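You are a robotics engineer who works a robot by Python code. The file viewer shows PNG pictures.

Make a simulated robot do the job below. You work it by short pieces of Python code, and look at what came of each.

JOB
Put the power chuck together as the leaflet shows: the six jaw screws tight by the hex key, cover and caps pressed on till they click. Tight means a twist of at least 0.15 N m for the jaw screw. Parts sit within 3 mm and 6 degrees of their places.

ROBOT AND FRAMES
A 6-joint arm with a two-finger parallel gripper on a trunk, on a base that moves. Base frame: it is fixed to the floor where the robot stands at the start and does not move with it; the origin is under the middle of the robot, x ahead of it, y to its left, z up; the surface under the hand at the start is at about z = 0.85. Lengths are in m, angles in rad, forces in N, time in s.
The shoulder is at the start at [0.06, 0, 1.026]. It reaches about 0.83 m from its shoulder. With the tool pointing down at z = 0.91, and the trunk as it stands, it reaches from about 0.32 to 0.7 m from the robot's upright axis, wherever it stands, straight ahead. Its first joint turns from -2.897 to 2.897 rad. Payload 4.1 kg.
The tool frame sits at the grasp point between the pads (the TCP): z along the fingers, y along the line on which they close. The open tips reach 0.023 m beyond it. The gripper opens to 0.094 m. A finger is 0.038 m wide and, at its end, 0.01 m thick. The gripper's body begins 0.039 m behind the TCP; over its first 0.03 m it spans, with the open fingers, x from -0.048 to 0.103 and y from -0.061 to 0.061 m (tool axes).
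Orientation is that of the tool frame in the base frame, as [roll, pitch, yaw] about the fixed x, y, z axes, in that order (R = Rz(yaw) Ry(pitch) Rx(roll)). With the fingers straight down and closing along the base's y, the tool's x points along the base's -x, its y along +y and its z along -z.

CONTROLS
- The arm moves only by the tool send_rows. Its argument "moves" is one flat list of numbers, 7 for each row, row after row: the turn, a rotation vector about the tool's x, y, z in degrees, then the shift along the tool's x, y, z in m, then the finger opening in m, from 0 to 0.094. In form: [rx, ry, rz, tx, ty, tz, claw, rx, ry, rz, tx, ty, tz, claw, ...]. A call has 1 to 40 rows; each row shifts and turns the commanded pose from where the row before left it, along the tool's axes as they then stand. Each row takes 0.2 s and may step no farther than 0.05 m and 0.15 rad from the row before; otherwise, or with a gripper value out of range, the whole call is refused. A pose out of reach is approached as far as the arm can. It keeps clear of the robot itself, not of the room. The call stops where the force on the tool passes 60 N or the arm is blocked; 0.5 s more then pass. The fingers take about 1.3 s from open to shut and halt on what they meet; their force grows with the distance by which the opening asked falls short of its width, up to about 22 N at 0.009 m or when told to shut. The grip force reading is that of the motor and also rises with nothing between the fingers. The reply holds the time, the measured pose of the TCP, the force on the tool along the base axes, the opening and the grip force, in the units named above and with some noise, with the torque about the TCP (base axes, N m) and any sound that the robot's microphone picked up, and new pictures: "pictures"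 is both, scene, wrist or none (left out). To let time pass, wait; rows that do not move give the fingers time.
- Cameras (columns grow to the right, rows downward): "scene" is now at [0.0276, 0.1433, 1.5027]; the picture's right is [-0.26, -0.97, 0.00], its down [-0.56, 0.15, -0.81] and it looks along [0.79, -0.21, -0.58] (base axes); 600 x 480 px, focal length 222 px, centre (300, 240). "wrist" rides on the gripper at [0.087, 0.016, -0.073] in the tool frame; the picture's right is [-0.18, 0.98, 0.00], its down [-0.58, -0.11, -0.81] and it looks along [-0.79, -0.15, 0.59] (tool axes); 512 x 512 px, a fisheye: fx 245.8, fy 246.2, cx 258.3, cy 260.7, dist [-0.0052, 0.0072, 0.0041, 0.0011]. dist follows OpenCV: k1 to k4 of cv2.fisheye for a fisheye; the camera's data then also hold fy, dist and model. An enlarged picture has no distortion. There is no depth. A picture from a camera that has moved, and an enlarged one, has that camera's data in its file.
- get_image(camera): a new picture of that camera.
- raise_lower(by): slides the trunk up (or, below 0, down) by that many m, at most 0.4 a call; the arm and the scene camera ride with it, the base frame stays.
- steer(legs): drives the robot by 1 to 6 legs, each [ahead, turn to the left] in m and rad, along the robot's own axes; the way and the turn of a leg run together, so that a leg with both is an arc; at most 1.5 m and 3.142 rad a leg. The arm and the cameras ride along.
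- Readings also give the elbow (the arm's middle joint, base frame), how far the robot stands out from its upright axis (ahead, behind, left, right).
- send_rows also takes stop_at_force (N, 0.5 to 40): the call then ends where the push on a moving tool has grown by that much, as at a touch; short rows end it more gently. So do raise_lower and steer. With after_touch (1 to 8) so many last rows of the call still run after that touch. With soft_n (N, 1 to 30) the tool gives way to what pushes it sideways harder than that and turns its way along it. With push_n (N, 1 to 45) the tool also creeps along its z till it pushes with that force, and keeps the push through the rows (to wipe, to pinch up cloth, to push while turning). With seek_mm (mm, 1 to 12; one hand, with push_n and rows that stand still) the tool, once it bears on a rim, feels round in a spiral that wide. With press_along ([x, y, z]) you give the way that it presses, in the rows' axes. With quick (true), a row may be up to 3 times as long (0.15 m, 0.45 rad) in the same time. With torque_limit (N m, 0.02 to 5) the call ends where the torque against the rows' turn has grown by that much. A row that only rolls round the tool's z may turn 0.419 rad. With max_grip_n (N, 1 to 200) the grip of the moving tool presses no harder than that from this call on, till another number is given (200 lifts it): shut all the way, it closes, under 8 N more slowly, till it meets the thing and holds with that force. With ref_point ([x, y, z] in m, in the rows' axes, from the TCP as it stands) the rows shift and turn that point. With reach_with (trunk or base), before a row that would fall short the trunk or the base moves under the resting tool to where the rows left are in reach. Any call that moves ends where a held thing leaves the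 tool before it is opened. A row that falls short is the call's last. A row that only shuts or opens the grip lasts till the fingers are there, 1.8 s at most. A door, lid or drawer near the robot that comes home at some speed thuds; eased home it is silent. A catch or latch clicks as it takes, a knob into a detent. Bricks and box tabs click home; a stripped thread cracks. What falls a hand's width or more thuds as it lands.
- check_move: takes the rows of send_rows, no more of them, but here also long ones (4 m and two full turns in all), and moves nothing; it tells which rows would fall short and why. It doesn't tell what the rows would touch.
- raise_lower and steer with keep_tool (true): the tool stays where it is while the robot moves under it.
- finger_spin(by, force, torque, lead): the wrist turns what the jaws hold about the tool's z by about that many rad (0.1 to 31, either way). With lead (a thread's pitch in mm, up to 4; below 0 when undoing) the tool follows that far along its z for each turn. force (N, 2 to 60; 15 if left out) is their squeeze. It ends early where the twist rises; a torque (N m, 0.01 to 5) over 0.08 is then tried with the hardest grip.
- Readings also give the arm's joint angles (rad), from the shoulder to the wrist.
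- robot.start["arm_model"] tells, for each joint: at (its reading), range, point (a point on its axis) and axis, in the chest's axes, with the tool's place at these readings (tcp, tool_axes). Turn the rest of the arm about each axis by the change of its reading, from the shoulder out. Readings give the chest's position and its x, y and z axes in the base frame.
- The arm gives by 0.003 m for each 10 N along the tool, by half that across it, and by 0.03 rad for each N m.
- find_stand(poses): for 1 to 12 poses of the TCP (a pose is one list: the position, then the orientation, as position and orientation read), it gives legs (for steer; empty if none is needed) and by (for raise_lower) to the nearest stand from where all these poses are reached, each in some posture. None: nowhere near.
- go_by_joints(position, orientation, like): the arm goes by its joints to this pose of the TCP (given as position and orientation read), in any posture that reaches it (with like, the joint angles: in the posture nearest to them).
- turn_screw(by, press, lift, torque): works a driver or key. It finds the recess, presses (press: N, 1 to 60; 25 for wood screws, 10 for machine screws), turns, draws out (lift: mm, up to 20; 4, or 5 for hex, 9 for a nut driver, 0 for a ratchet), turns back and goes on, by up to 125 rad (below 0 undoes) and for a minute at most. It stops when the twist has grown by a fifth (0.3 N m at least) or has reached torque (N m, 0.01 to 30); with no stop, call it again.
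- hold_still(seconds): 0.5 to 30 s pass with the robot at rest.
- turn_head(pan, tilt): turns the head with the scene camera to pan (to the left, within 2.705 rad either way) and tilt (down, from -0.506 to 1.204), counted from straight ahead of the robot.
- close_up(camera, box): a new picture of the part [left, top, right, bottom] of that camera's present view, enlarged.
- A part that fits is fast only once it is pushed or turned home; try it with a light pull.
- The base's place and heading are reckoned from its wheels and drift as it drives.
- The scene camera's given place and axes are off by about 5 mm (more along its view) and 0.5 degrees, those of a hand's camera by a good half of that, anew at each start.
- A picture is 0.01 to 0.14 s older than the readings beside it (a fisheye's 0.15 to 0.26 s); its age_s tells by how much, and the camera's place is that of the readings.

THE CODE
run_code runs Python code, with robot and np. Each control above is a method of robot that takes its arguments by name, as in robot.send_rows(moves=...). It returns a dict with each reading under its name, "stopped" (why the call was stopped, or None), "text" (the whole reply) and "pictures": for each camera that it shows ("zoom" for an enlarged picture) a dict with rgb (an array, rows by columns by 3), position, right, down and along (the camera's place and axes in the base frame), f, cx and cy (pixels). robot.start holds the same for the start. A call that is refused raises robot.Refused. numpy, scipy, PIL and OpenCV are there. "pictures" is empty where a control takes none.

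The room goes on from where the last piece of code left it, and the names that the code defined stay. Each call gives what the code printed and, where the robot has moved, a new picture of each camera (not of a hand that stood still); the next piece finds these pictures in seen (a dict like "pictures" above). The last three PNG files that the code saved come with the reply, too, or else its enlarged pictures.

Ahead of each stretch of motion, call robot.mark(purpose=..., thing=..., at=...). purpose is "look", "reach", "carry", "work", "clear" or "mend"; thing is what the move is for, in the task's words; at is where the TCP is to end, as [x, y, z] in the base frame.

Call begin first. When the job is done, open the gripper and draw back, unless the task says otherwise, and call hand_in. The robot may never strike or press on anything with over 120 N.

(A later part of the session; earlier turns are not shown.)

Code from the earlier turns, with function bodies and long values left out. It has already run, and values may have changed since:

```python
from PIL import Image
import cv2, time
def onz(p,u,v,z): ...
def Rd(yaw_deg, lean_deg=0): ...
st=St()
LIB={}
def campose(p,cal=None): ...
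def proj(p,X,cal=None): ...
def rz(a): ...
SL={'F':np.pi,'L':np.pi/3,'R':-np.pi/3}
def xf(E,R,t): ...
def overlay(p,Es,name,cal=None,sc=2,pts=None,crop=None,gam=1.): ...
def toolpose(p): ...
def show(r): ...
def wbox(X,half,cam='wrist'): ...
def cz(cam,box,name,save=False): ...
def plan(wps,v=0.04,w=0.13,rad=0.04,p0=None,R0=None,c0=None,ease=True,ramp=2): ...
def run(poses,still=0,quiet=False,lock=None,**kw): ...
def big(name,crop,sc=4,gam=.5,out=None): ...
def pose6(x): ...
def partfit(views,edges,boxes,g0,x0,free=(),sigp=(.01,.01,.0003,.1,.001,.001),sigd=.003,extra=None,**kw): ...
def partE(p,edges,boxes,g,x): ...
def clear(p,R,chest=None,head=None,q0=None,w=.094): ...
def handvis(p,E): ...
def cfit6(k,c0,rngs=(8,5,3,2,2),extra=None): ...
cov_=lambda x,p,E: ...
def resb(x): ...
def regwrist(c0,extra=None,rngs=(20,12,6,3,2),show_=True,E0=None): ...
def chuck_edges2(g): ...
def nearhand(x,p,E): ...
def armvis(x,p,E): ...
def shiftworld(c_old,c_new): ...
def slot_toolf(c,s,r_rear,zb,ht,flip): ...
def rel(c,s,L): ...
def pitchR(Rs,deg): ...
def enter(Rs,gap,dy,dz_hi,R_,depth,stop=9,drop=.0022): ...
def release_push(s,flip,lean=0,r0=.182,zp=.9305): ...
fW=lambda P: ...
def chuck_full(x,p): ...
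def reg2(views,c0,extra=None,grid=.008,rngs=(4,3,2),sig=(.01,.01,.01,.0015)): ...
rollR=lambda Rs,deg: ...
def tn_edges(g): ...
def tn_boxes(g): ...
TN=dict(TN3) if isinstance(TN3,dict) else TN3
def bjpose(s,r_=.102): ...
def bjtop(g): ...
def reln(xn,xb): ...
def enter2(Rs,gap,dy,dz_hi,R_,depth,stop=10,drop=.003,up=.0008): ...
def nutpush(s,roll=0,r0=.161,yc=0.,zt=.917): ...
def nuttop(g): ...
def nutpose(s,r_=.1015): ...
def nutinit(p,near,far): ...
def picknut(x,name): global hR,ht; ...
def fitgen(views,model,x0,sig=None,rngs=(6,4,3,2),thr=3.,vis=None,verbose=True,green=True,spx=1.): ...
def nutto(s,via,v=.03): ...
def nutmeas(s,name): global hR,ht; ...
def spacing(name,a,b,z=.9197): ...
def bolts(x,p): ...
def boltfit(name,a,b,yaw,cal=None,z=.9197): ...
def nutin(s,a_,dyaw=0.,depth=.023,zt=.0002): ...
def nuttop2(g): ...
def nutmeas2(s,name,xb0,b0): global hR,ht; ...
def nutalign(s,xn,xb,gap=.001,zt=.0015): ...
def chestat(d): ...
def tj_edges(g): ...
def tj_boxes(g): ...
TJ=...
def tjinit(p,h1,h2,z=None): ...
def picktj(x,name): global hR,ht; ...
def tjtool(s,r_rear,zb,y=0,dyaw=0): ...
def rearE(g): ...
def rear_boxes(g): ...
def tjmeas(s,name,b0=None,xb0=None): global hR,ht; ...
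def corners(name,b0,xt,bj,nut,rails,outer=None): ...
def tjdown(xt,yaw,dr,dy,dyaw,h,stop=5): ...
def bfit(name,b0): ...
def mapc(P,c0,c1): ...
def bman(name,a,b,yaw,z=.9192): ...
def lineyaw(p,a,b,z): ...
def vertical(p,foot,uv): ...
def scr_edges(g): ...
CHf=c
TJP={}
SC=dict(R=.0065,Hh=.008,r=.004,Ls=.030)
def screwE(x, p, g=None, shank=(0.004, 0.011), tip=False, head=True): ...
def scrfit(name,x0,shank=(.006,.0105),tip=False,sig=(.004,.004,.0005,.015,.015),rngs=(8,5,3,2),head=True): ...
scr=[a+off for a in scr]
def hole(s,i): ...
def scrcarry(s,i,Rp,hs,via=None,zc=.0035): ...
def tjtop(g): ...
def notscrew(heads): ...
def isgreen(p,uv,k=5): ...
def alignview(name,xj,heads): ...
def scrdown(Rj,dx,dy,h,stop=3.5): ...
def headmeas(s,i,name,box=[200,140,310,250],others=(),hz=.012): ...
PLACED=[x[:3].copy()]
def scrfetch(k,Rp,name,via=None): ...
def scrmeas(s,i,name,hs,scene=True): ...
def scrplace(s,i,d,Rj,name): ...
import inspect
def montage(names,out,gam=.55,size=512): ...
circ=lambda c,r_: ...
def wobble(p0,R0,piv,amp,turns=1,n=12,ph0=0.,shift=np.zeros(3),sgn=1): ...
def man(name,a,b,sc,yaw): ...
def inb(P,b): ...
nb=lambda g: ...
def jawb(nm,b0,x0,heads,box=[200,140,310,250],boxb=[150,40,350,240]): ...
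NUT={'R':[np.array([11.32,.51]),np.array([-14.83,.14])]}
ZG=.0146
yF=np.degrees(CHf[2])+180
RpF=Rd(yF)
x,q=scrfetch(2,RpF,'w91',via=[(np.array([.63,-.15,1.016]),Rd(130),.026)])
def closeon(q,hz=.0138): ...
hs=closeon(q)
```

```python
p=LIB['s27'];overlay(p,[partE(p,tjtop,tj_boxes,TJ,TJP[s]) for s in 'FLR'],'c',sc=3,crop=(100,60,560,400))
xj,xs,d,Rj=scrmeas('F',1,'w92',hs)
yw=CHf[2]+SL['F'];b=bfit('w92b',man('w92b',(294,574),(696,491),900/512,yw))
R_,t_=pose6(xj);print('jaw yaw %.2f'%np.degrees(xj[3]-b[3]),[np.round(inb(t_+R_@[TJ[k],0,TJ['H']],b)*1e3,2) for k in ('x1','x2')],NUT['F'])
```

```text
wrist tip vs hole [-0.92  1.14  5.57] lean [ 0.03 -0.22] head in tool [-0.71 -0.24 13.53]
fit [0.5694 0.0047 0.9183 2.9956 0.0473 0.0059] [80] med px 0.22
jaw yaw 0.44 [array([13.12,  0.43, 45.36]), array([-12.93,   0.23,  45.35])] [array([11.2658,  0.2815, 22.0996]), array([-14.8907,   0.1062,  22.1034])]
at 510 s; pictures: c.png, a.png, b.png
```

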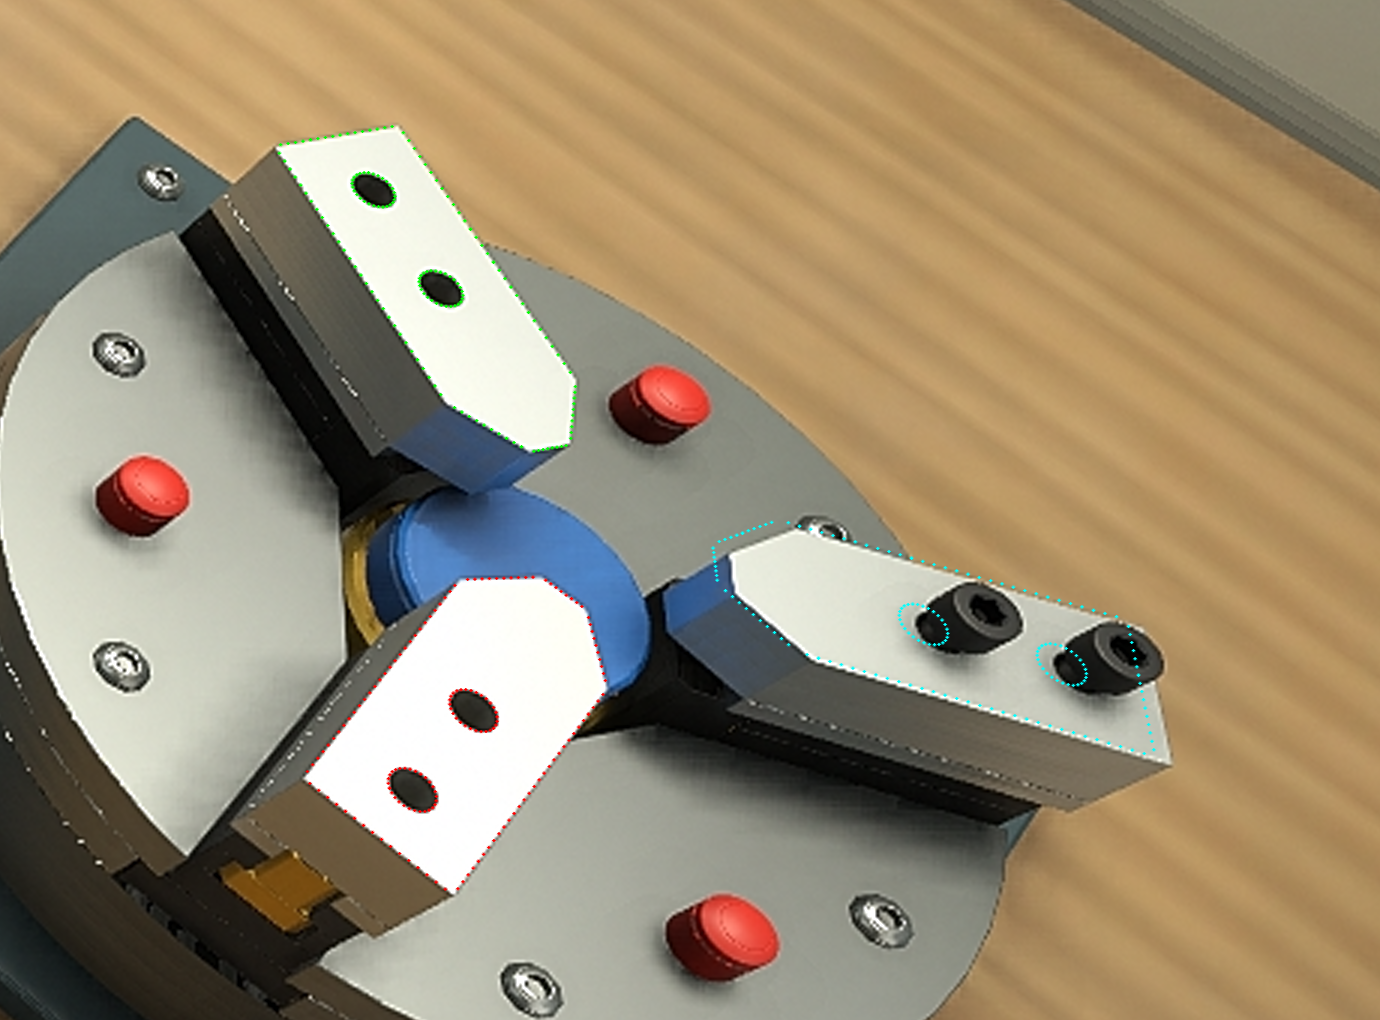

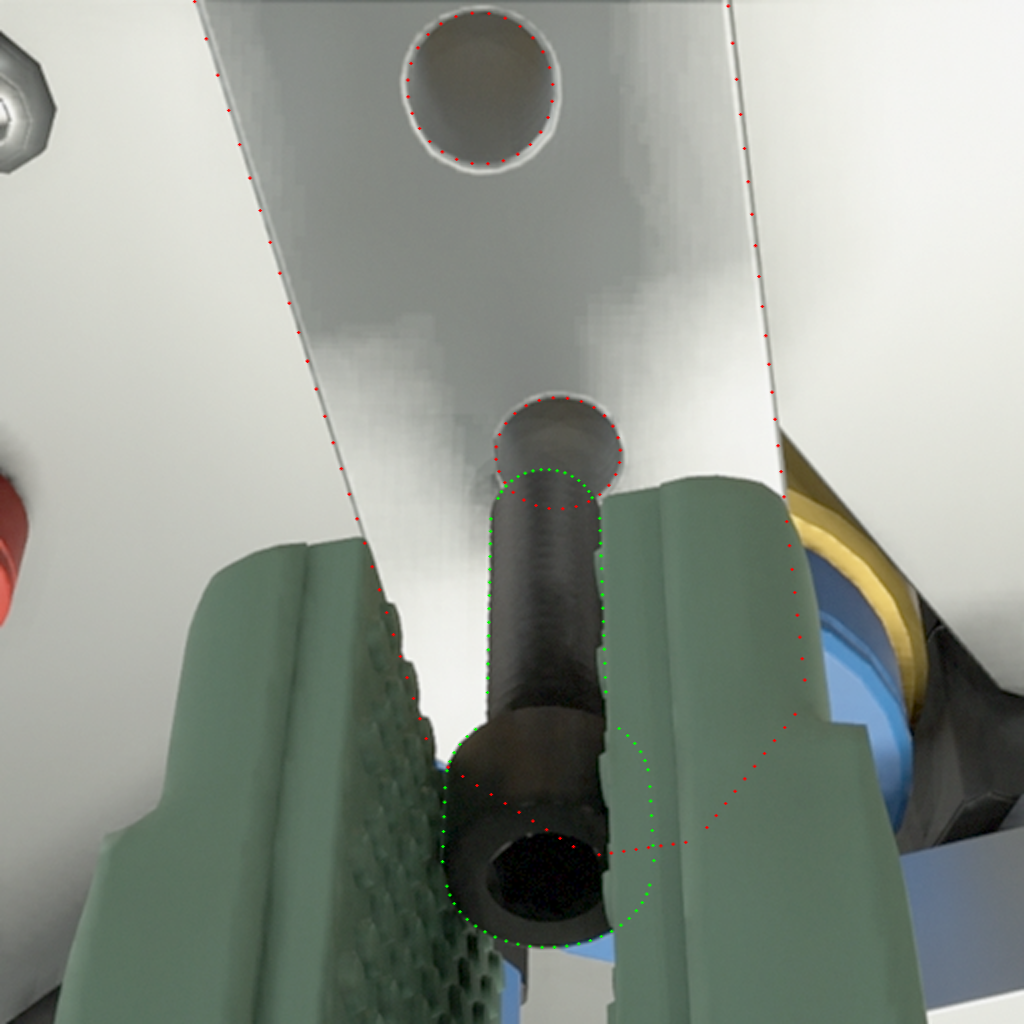

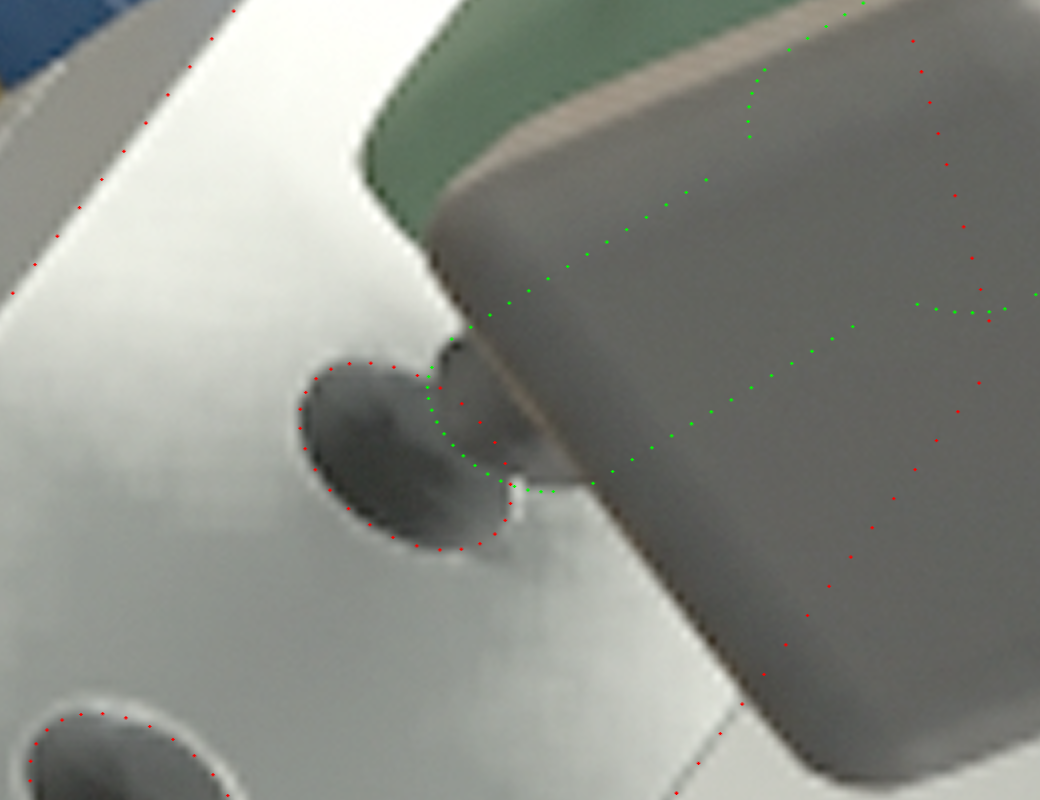

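```python
p=cz('wrist',[212,65,292,145],'w92r');big('w92r',[0,0,512,512],sc=2,gam=.6,out='a')
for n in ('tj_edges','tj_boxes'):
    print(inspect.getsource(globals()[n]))
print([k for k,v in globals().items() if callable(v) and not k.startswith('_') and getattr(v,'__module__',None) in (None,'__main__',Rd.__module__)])
```

```text
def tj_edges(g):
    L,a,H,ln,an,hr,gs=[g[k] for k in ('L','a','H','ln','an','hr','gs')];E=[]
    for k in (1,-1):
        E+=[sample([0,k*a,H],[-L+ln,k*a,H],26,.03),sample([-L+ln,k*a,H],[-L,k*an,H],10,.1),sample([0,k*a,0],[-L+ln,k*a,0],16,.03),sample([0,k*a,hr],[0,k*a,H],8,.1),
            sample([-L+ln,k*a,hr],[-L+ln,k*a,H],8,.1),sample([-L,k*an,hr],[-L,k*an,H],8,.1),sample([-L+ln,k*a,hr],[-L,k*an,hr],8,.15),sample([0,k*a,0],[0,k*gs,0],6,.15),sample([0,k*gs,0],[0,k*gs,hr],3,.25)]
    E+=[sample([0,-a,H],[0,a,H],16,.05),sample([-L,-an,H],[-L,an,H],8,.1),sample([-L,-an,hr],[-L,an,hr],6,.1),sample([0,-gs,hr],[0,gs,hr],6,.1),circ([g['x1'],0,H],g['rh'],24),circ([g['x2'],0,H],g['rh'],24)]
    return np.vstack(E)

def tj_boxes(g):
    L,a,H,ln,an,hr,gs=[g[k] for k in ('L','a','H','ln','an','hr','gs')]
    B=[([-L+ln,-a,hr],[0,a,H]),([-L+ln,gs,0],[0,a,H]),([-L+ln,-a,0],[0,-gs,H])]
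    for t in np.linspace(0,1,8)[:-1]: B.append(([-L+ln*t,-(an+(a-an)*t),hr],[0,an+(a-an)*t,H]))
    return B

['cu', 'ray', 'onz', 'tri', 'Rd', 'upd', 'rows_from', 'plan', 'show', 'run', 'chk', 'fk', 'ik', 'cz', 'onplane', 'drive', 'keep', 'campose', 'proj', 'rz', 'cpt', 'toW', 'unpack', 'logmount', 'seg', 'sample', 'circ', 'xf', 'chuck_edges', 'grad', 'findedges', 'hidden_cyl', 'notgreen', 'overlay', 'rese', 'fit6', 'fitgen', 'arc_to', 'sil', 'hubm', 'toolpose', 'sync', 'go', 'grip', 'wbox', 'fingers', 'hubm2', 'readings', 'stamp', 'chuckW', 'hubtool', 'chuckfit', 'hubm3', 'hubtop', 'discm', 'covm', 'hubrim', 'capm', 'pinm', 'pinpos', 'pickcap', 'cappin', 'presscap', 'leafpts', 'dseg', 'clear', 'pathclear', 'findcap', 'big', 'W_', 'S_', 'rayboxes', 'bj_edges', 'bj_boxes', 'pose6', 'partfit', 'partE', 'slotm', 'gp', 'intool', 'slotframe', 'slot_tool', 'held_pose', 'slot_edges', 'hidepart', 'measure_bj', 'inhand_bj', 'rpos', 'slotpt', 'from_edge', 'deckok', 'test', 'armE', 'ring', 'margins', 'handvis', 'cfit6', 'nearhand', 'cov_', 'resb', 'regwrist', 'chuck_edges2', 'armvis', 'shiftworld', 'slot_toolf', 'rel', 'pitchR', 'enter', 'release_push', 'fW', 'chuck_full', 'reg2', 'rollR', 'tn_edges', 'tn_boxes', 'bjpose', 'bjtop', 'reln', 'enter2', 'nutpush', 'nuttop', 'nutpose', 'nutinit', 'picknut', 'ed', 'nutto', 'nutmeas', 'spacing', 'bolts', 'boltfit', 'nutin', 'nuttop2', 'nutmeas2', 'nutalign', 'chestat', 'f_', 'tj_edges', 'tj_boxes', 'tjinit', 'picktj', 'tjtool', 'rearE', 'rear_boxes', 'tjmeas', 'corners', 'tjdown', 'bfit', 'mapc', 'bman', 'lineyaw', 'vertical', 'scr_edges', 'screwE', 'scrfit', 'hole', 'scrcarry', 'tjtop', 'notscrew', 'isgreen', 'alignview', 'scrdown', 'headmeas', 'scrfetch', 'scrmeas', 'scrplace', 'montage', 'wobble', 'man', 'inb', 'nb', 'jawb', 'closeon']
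at 510 s; pictures: a.png
```

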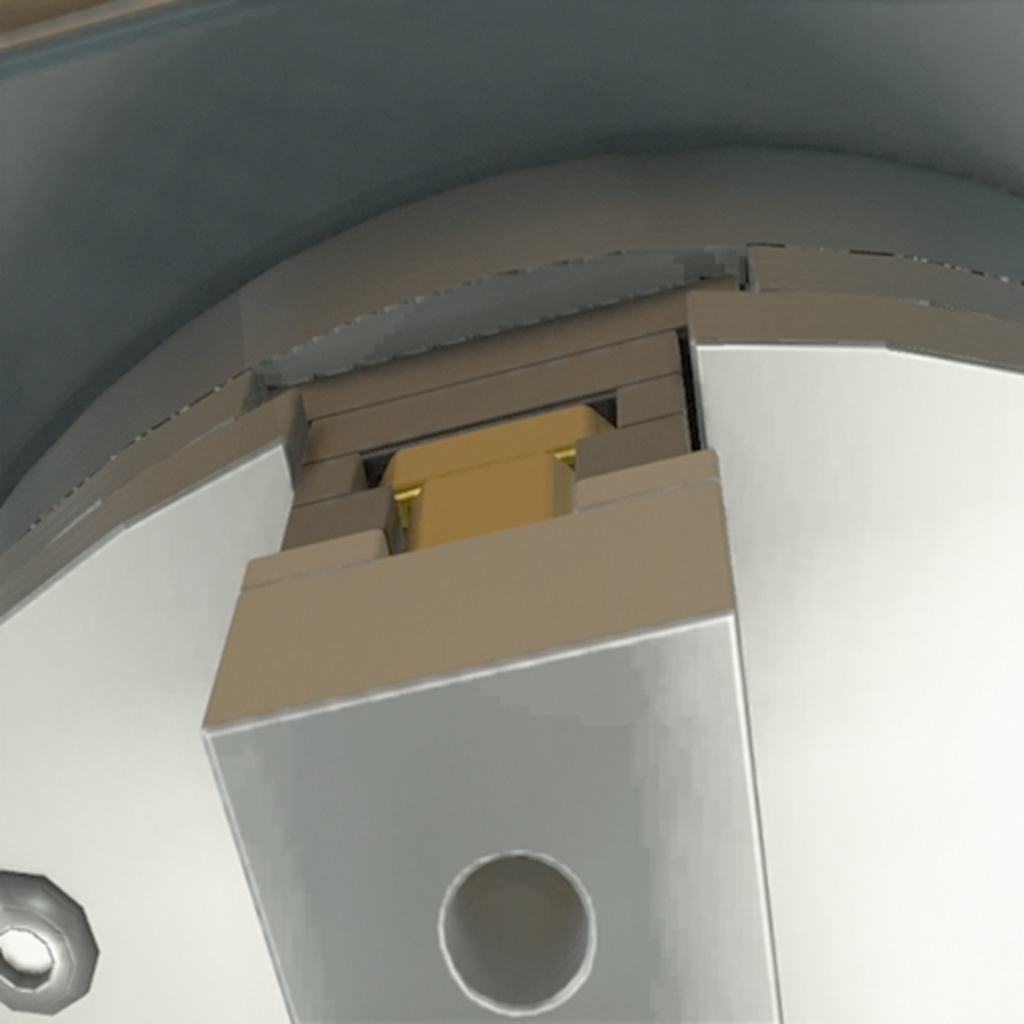

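```python
def rearprof(name,xj,ys=(-.0115,.0115,0.)):
    p=LIB[name];R_,t_=pose6(xj);g=cv2.GaussianBlur(p['rgb'].astype(np.float32),(0,0),.6)
    out=[]
    for y in ys:
        zz=np.arange(-.043,.030,.0001);prof=0
        for dy in np.linspace(-.0012,.0012,9):
            uv=proj(p,t_+np.c_[0*zz,0*zz+y+dy,zz]@R_.T);prof=prof+cv2.remap(g,(uv[:,0]-.5).astype(np.float32)[None],(uv[:,1]-.5).astype(np.float32)[None],cv2.INTER_LINEAR)[0]/9
        out.append(prof)
    im=np.vstack([np.repeat(o[None],50,0) for o in out]);im=(255*(im/255)**.6).astype(np.uint8);im=cv2.resize(im,None,fx=2,fy=2)
    for z in range(-40,30,5):
        u=int((z+43)*20);cv2.line(im,(u,0),(u,10),(255,0,0),1);cv2.putText(im,str(z),(u-10,24),0,.45,(255,0,0),1)
    o=(campose(p)[0]-t_)@R_;print('camera in jaw frame',np.round(o*1e3,1));return im
xj2,_=partfit(['w92','w92b','w92r'],tjtop,tj_boxes,TJ,xj,rngs=(6,4,2),sigp=(.004,.004,.002,.03,.001,.001),thr=1.5,extra=notscrew([st.p+st.R@hs]))
print(xj,xj2)
ims=[rearprof('w92r',xj2)]
for n in ('w58z','w65z','w73z'):
    a_,Ra=toolpose(LIB[n]);print(n,a_)
Image.fromarray(np.vstack(ims)).save('a.png')
montage(['w56z','w58z','w73z'],'b',size=640)
```

```text
fit [ 0.5419  0.0082  0.9356  3.0026  0.0002 -0.0005] [78, 99, 61] med px 0.26
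[ 0.5418  0.0082  0.9357  3.0033  0.     -0.0002] [ 0.5419  0.0082  0.9356  3.0026  0.0002 -0.0005]
camera in jaw frame [ 42.4 -15.1 157.3]
w58z [0.5779 0.0042 0.9622]
w65z [ 0.6632 -0.0669  0.9613]
w73z [0.6804 0.0443 0.9619]
at 510 s; pictures: a.png, b.png
```

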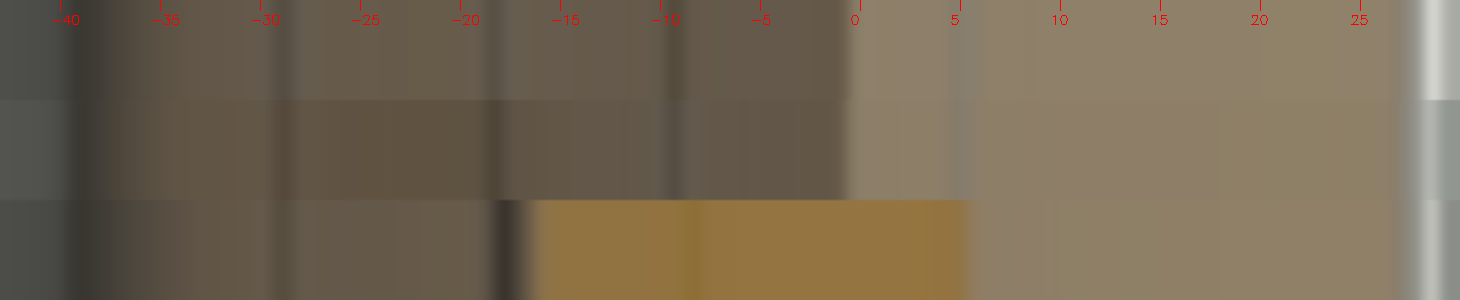

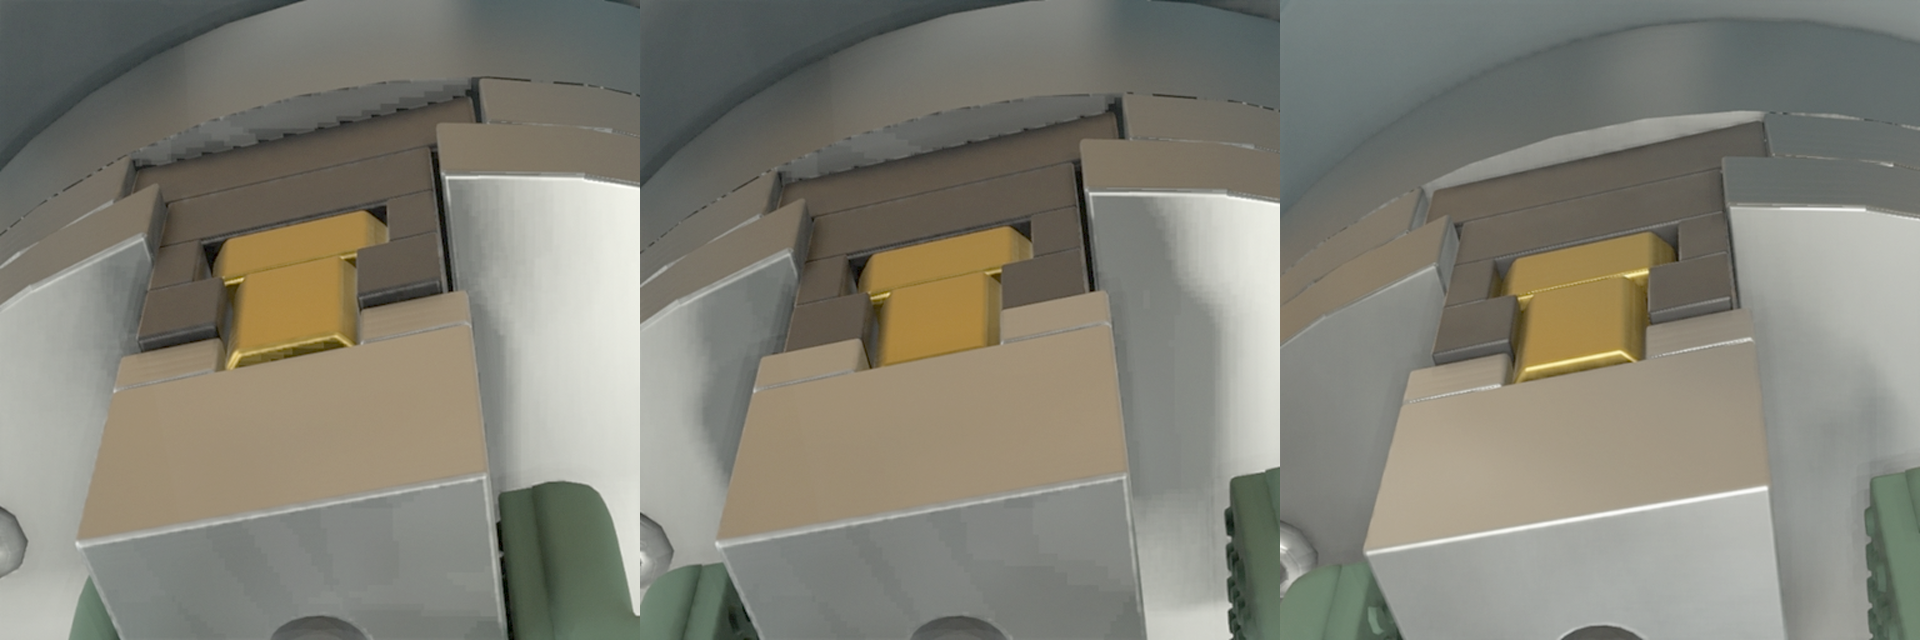

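```python
def tipfit(s,i,name,xj,xs,heads):
    Rj,tj=pose6(xj);key='x1' if i==0 else 'x2';g=dict(SC,Ls=.0286);mdl=lambda x,p:screwE(x,p,g,(.009,.028),True);vis=lambda x,p,E:~isgreen(p,proj(p,E[:,:3]))
    xs=fitgen([name,name+'sa'],mdl,xs,sig=(.0007,.0007,.0007,.02,.02),rngs=(5,3,2),thr=1.5,vis=vis,verbose=False)
    tip=xs[:3]-np.array([xs[3],xs[4],1])*(SC['Hh']+.0286);d=(tip-tj)@Rj-[TJ[key],0,TJ['H']];print('both: tip vs hole',np.round(d*1e3,2),'lean',np.round(np.degrees(np.r_[xs[3:5],0]@Rj),2)[:2],'head in tool',np.round((xs[:3]-st.p)@st.R*1e3,2));return xs,d
xs2,d2=tipfit('F',1,'w92',xj,xs,[])
e=d+(st.R@[.00055,.0001,-.0009])@Rj;print(e)
aim=np.array([-.0002,-.00015])
a=st.cp+Rj@np.r_[aim-e[:2],-(e[2]-.0028)]
robot.mark(purpose='carry',thing='jaw screw',at=list(a-[0,0,.027]))
r=run([(st.cp+(a-st.cp)*[1,1,.5],st.cR,0.),(a,st.cR,0.)],still=3)
xj,xs,d,Rj=scrmeas('F',1,'w93',hs);xs2,d2=tipfit('F',1,'w93',xj,xs,[]);e=d+(st.R@[.00055,.0001,-.0009])@Rj;print(e)
```

```text
both: tip vs hole [-0.72  1.07  5.97] lean [-0.08 -0.02] head in tool [-0.58 -0.3  13.33]
[-0.0004  0.001   0.0065]
t 511.4 p [0.5823 0.0031 1.0159] yaw 171.57 z-axis [-0.0006 -0.0033 -1.    ] F [0.6, 1.3, -0.6] T [-0.02, 0.01, 0.04] w 0.0118 gf 22.3  
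   > mean force: [0.16, 0.07, -0.03]
   cam-cmd [0.1 0.5 0.3] tcp-cmd [0.6 1.5 2. ] deg [-0.14  0.01 -0.04] q [0.635, 0.384, 0.0, 2.061, -0.002, 0.696, -0.01] chest z 1.1533
wrist tip vs hole [-1.29 -0.84  2.49] lean [-0.02 -0.22] head in tool [-0.72 -0.25 13.51]
both: tip vs hole [-1.15 -0.88  2.73] lean [-0.26 -0.04] head in tool [-0.73 -0.31 13.47]
[-0.0007 -0.0009  0.0034]
at 511 s; pictures: scene, wrist, a.png, b.png
```

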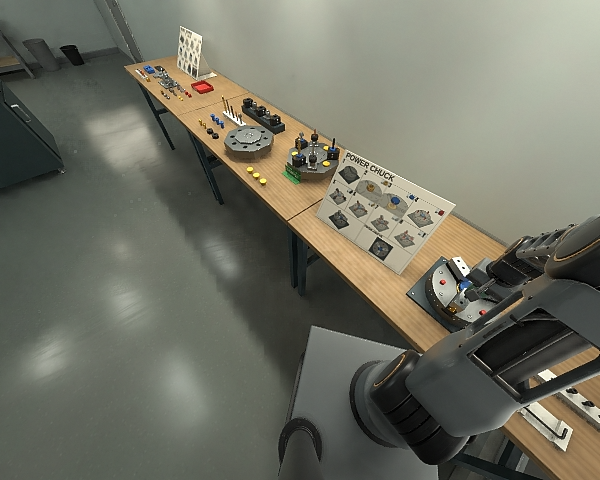

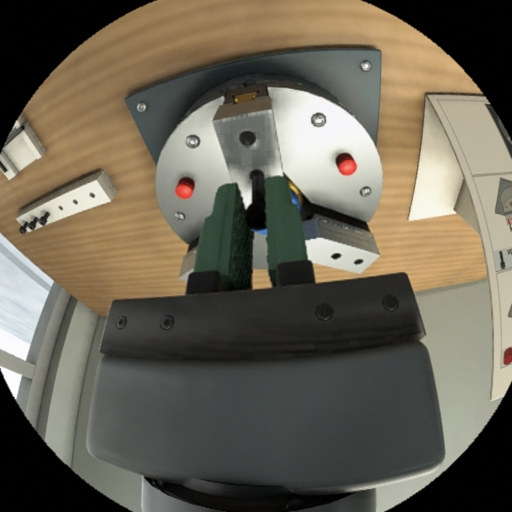

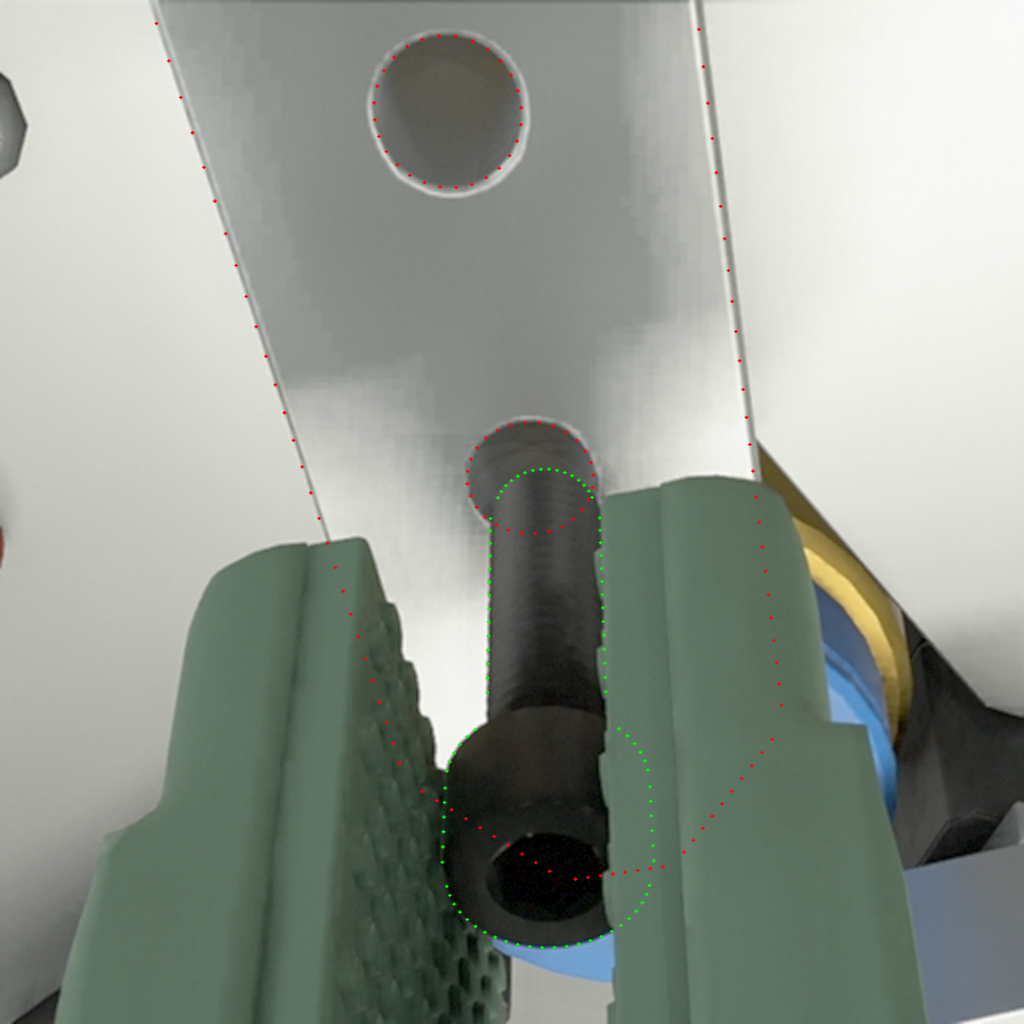

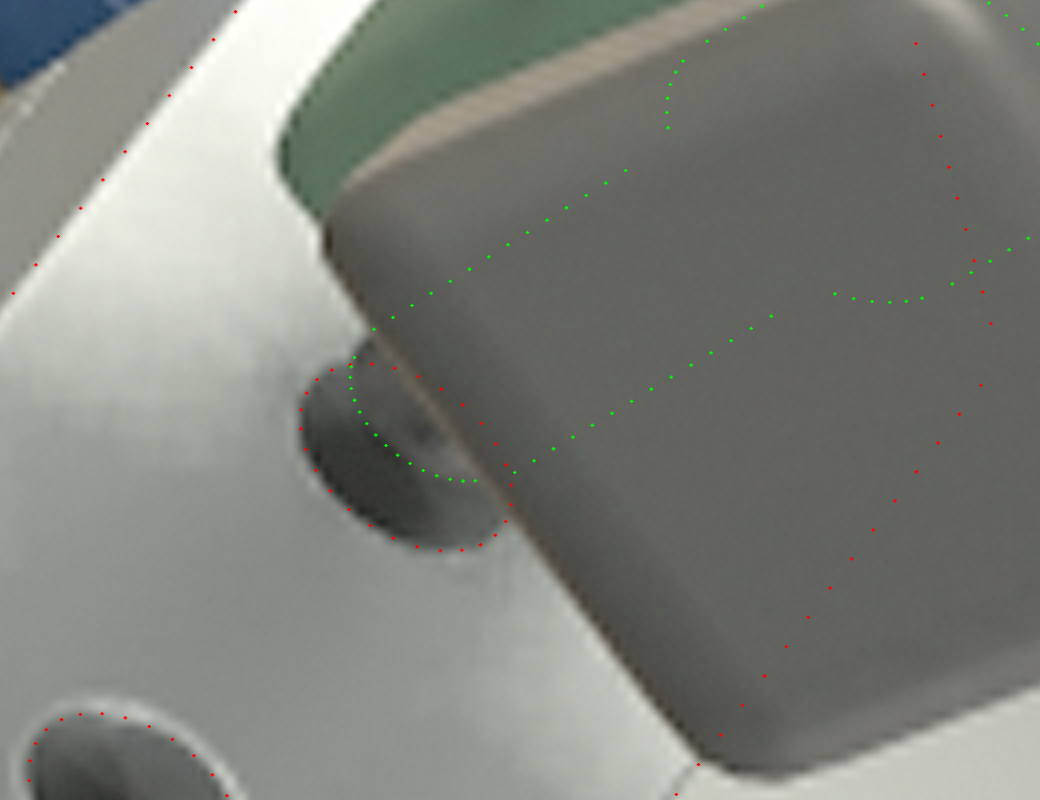

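```python
def scrlower(dxy,h,Rj):
    a=st.cp+Rj@np.r_[dxy,0];c0=st.cp.copy()
    ps=[(a+[0,0,-.0007],st.cR,0.)]+plan([(a+[0,0,-h-.002],)],p0=a+[0,0,-.0007],v=.0014,ramp=0)
    ps+=plan([(a+[0,0,-h-.018],)],p0=ps[-1][0],v=.004,ramp=0);ps+=plan([(a+[0,0,-h-.027],)],p0=ps[-1][0],v=.0015,ramp=0)
    r=run(ps,stop_at_force=3.5);dep=-((st.m-c0)[2]+h);print('depth',round(dep*1e3,1));return dep
dep=scrlower([.00055,.00045],.003,Rj)
r=robot.hold_still(seconds=.5);show(r)
cz('wrist',[200,140,310,250],'w94');big('w94',[100,150,412,512],sc=3,gam=.4,out='a')
```

```text
t 514.8 p [0.5817 0.0027 0.9891] yaw 171.55 z-axis [ 0.0002 -0.0025 -1.    ] F [0.1, 0.3, 0.0] T [0.0, 0.0, -0.03] w 0.0118 gf 21.8 STOP: stopped in row 15: the force on the tool changed by as much as was asked; the commanded pose now lies on the row's line, as far along as the tool got
   cam-cmd [0.5 0.2 3. ] tcp-cmd [0.3 1.3 3.3] deg [-0.09 -0.03 -0.06] q [0.635, 0.447, 0.0, 2.072, -0.002, 0.623, -0.012] chest z 1.1533
depth 23.9
t 515.3 p [0.5817 0.0027 0.9891] yaw 171.55 z-axis [ 0.0002 -0.0025 -1.    ] F [0.4, 0.5, 0.6] T [0.0, -0.01, 0.0] w 0.0118 gf 22.0  
   > mean force: [0.05, 0.06, 0.18]
at 515 s; pictures: scene, wrist, a.png
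```

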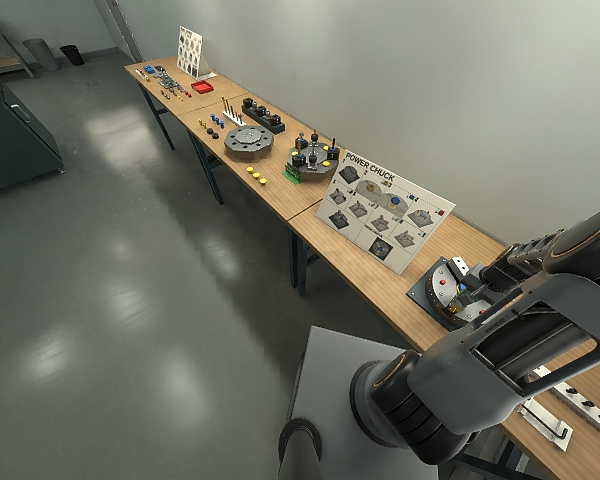

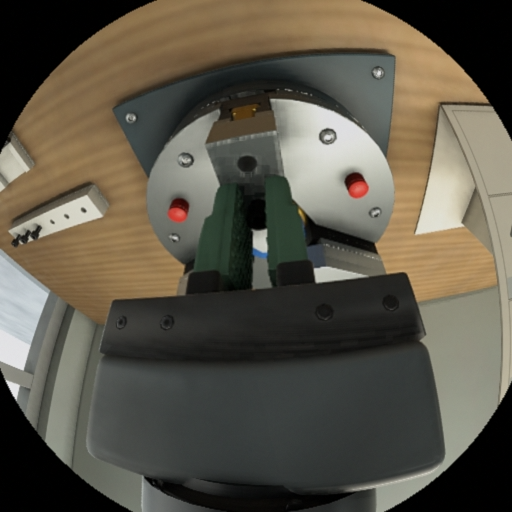

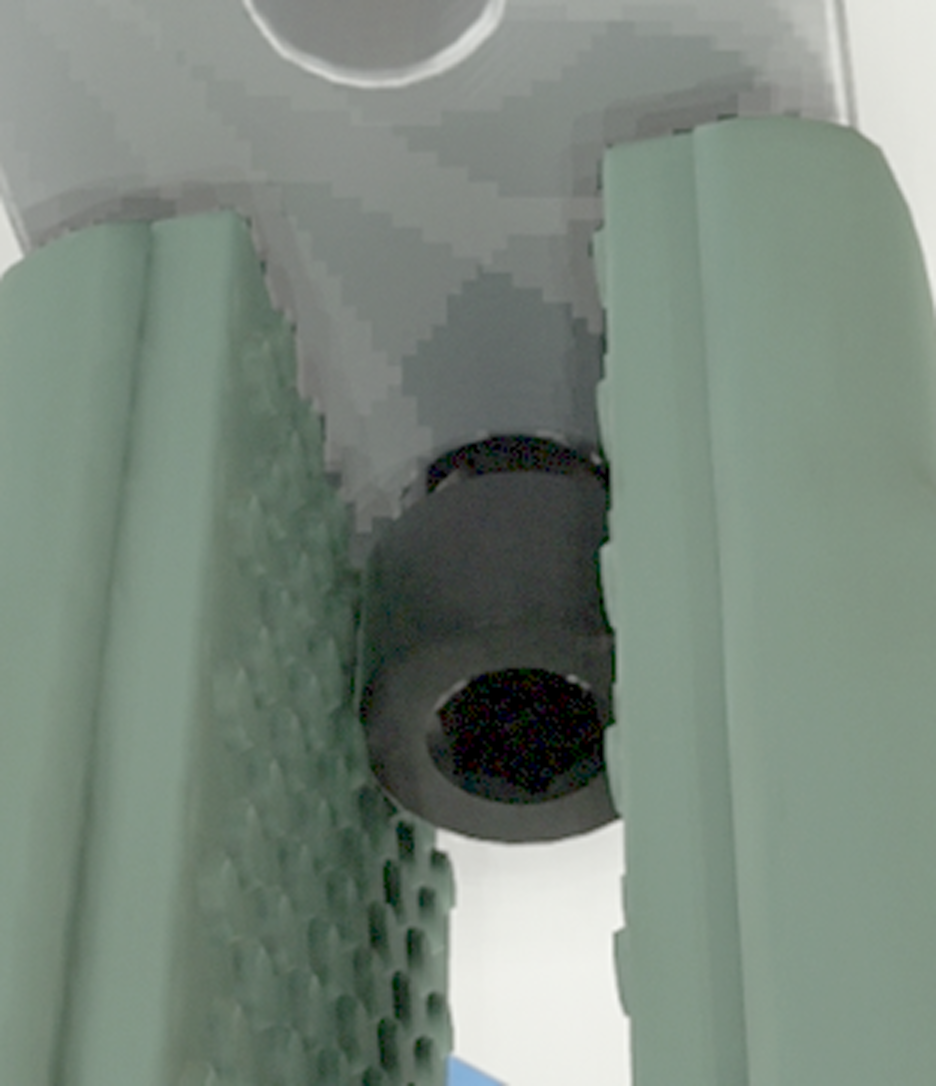

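```python
def letgo(s,i,name):
    robot.mark(purpose='clear',thing='jaw screw',at=list(st.cp+[0,0,.03]))
    r=run([(st.cp,st.cR,.024)],still=1,quiet=True);st.claw=.024
    xj,x=headmeas(s,i,name,others=[Q for Q in PLACED if np.linalg.norm((Q-st.p)[:2])<.04]);PLACED.append(x[:3].copy());return xj,x
xjF,x=letgo('F',1,'w95')
x,q=scrfetch(3,RpF,'w96',via=[(np.array([.575,-.12,1.02]),RpF,.026)]);show(st.r)
```

```text
jaw [0.5417 0.0076 0.9352 3.0044] head vs hole [ 0.11 -0.14 12.85]
over the chuck by 0.0166 16
fit [ 0.5641 -0.327   0.892   0.0042 -0.006 ] [75] med px 0.28
in tool [-0.0009  0.0007  0.0136]
t 520.0 p [ 0.563  -0.3276  0.9056] yaw 171.76 z-axis [ 0.0024 -0.0034 -1.    ] F [0.2, -0.1, 0.0] T [0.01, 0.02, -0.03] w 0.0248 gf 0.0  
   > mean force: [0.02, -0.25, -0.55]
at 520 s; pictures: scene, wrist, w95.png, a.png
```

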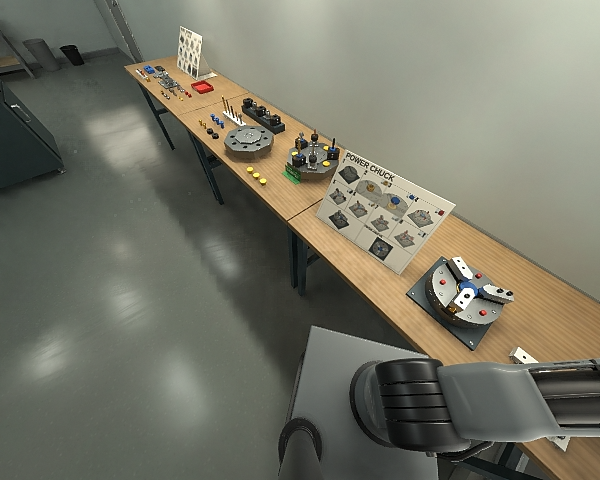

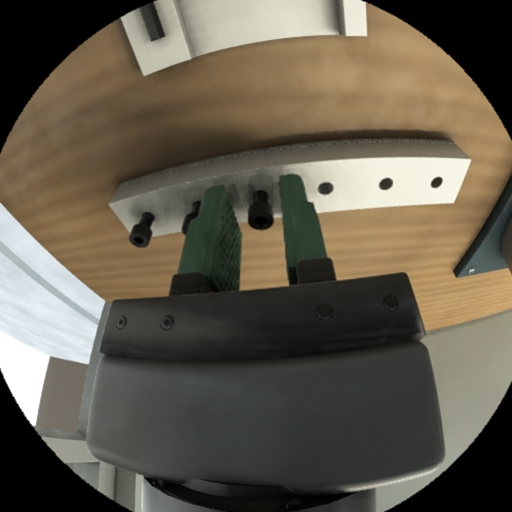

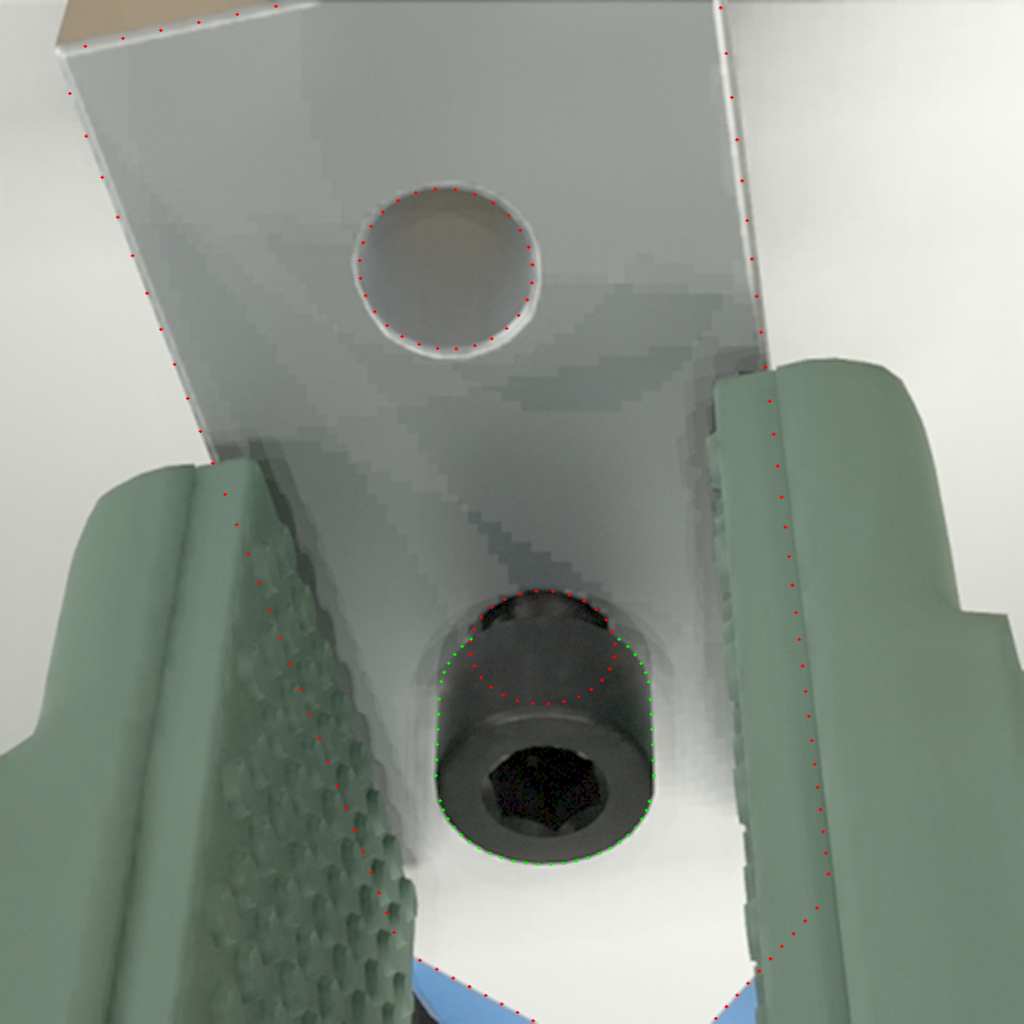

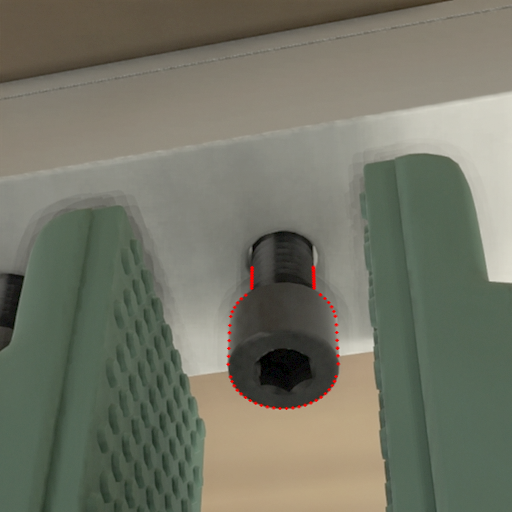

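```python
TJS={k:v.copy() for k,v in TJP.items()};print(TJP['F'])
TJP['F']=np.r_[.5414,.0081,.9356,3.003,0,0];TJP['R'][:2]+=[.0001,-.0030]
hs=closeon(q);hs=np.array([-.0003,-.0002,.0138])
r=scrcarry('F',0,RpF,hs,zc=.003)
xj,xs,d,Rj=scrmeas('F',0,'w97',hs);xs2,d2=tipfit('F',0,'w97',xj,xs,[]);e=d+(st.R@[.00055,.0001,-.0009])@Rj;print(e,xj)
```

```text
[ 0.5418  0.0075  0.9367  2.9994 -0.     -0.0001]
tip clearance 0.003 21
t 525.6 p [0.5561 0.0066 1.0191] yaw 171.65 z-axis [ 0.002  -0.0047 -1.    ] F [-0.1, 0.1, -0.4] T [0.0, -0.01, 0.04] w 0.0115 gf 21.1  
   > mean force: [-0.16, 0.22, 0.07]
   cam-cmd [0.6 0.5 0.8] tcp-cmd [1.  0.5 1.8] deg [-0.27 -0.12  0.01] q [0.637, 0.312, 0.0, 2.162, -0.003, 0.665, -0.016] chest z 1.1533
wrist tip vs hole [ 1.01 -0.9   6.51] lean [-0.37  1.01] head in tool [-0.19 -0.46 13.74]
both: tip vs hole [ 1.14 -0.95  6.72] lean [-0.68  1.25] head in tool [-0.26 -0.54 13.74]
[ 0.0016 -0.001   0.0074] [0.5424 0.0078 0.934  2.998  0.0001 0.0003]
at 526 s; pictures: scene, wrist, a.png, b.png
```

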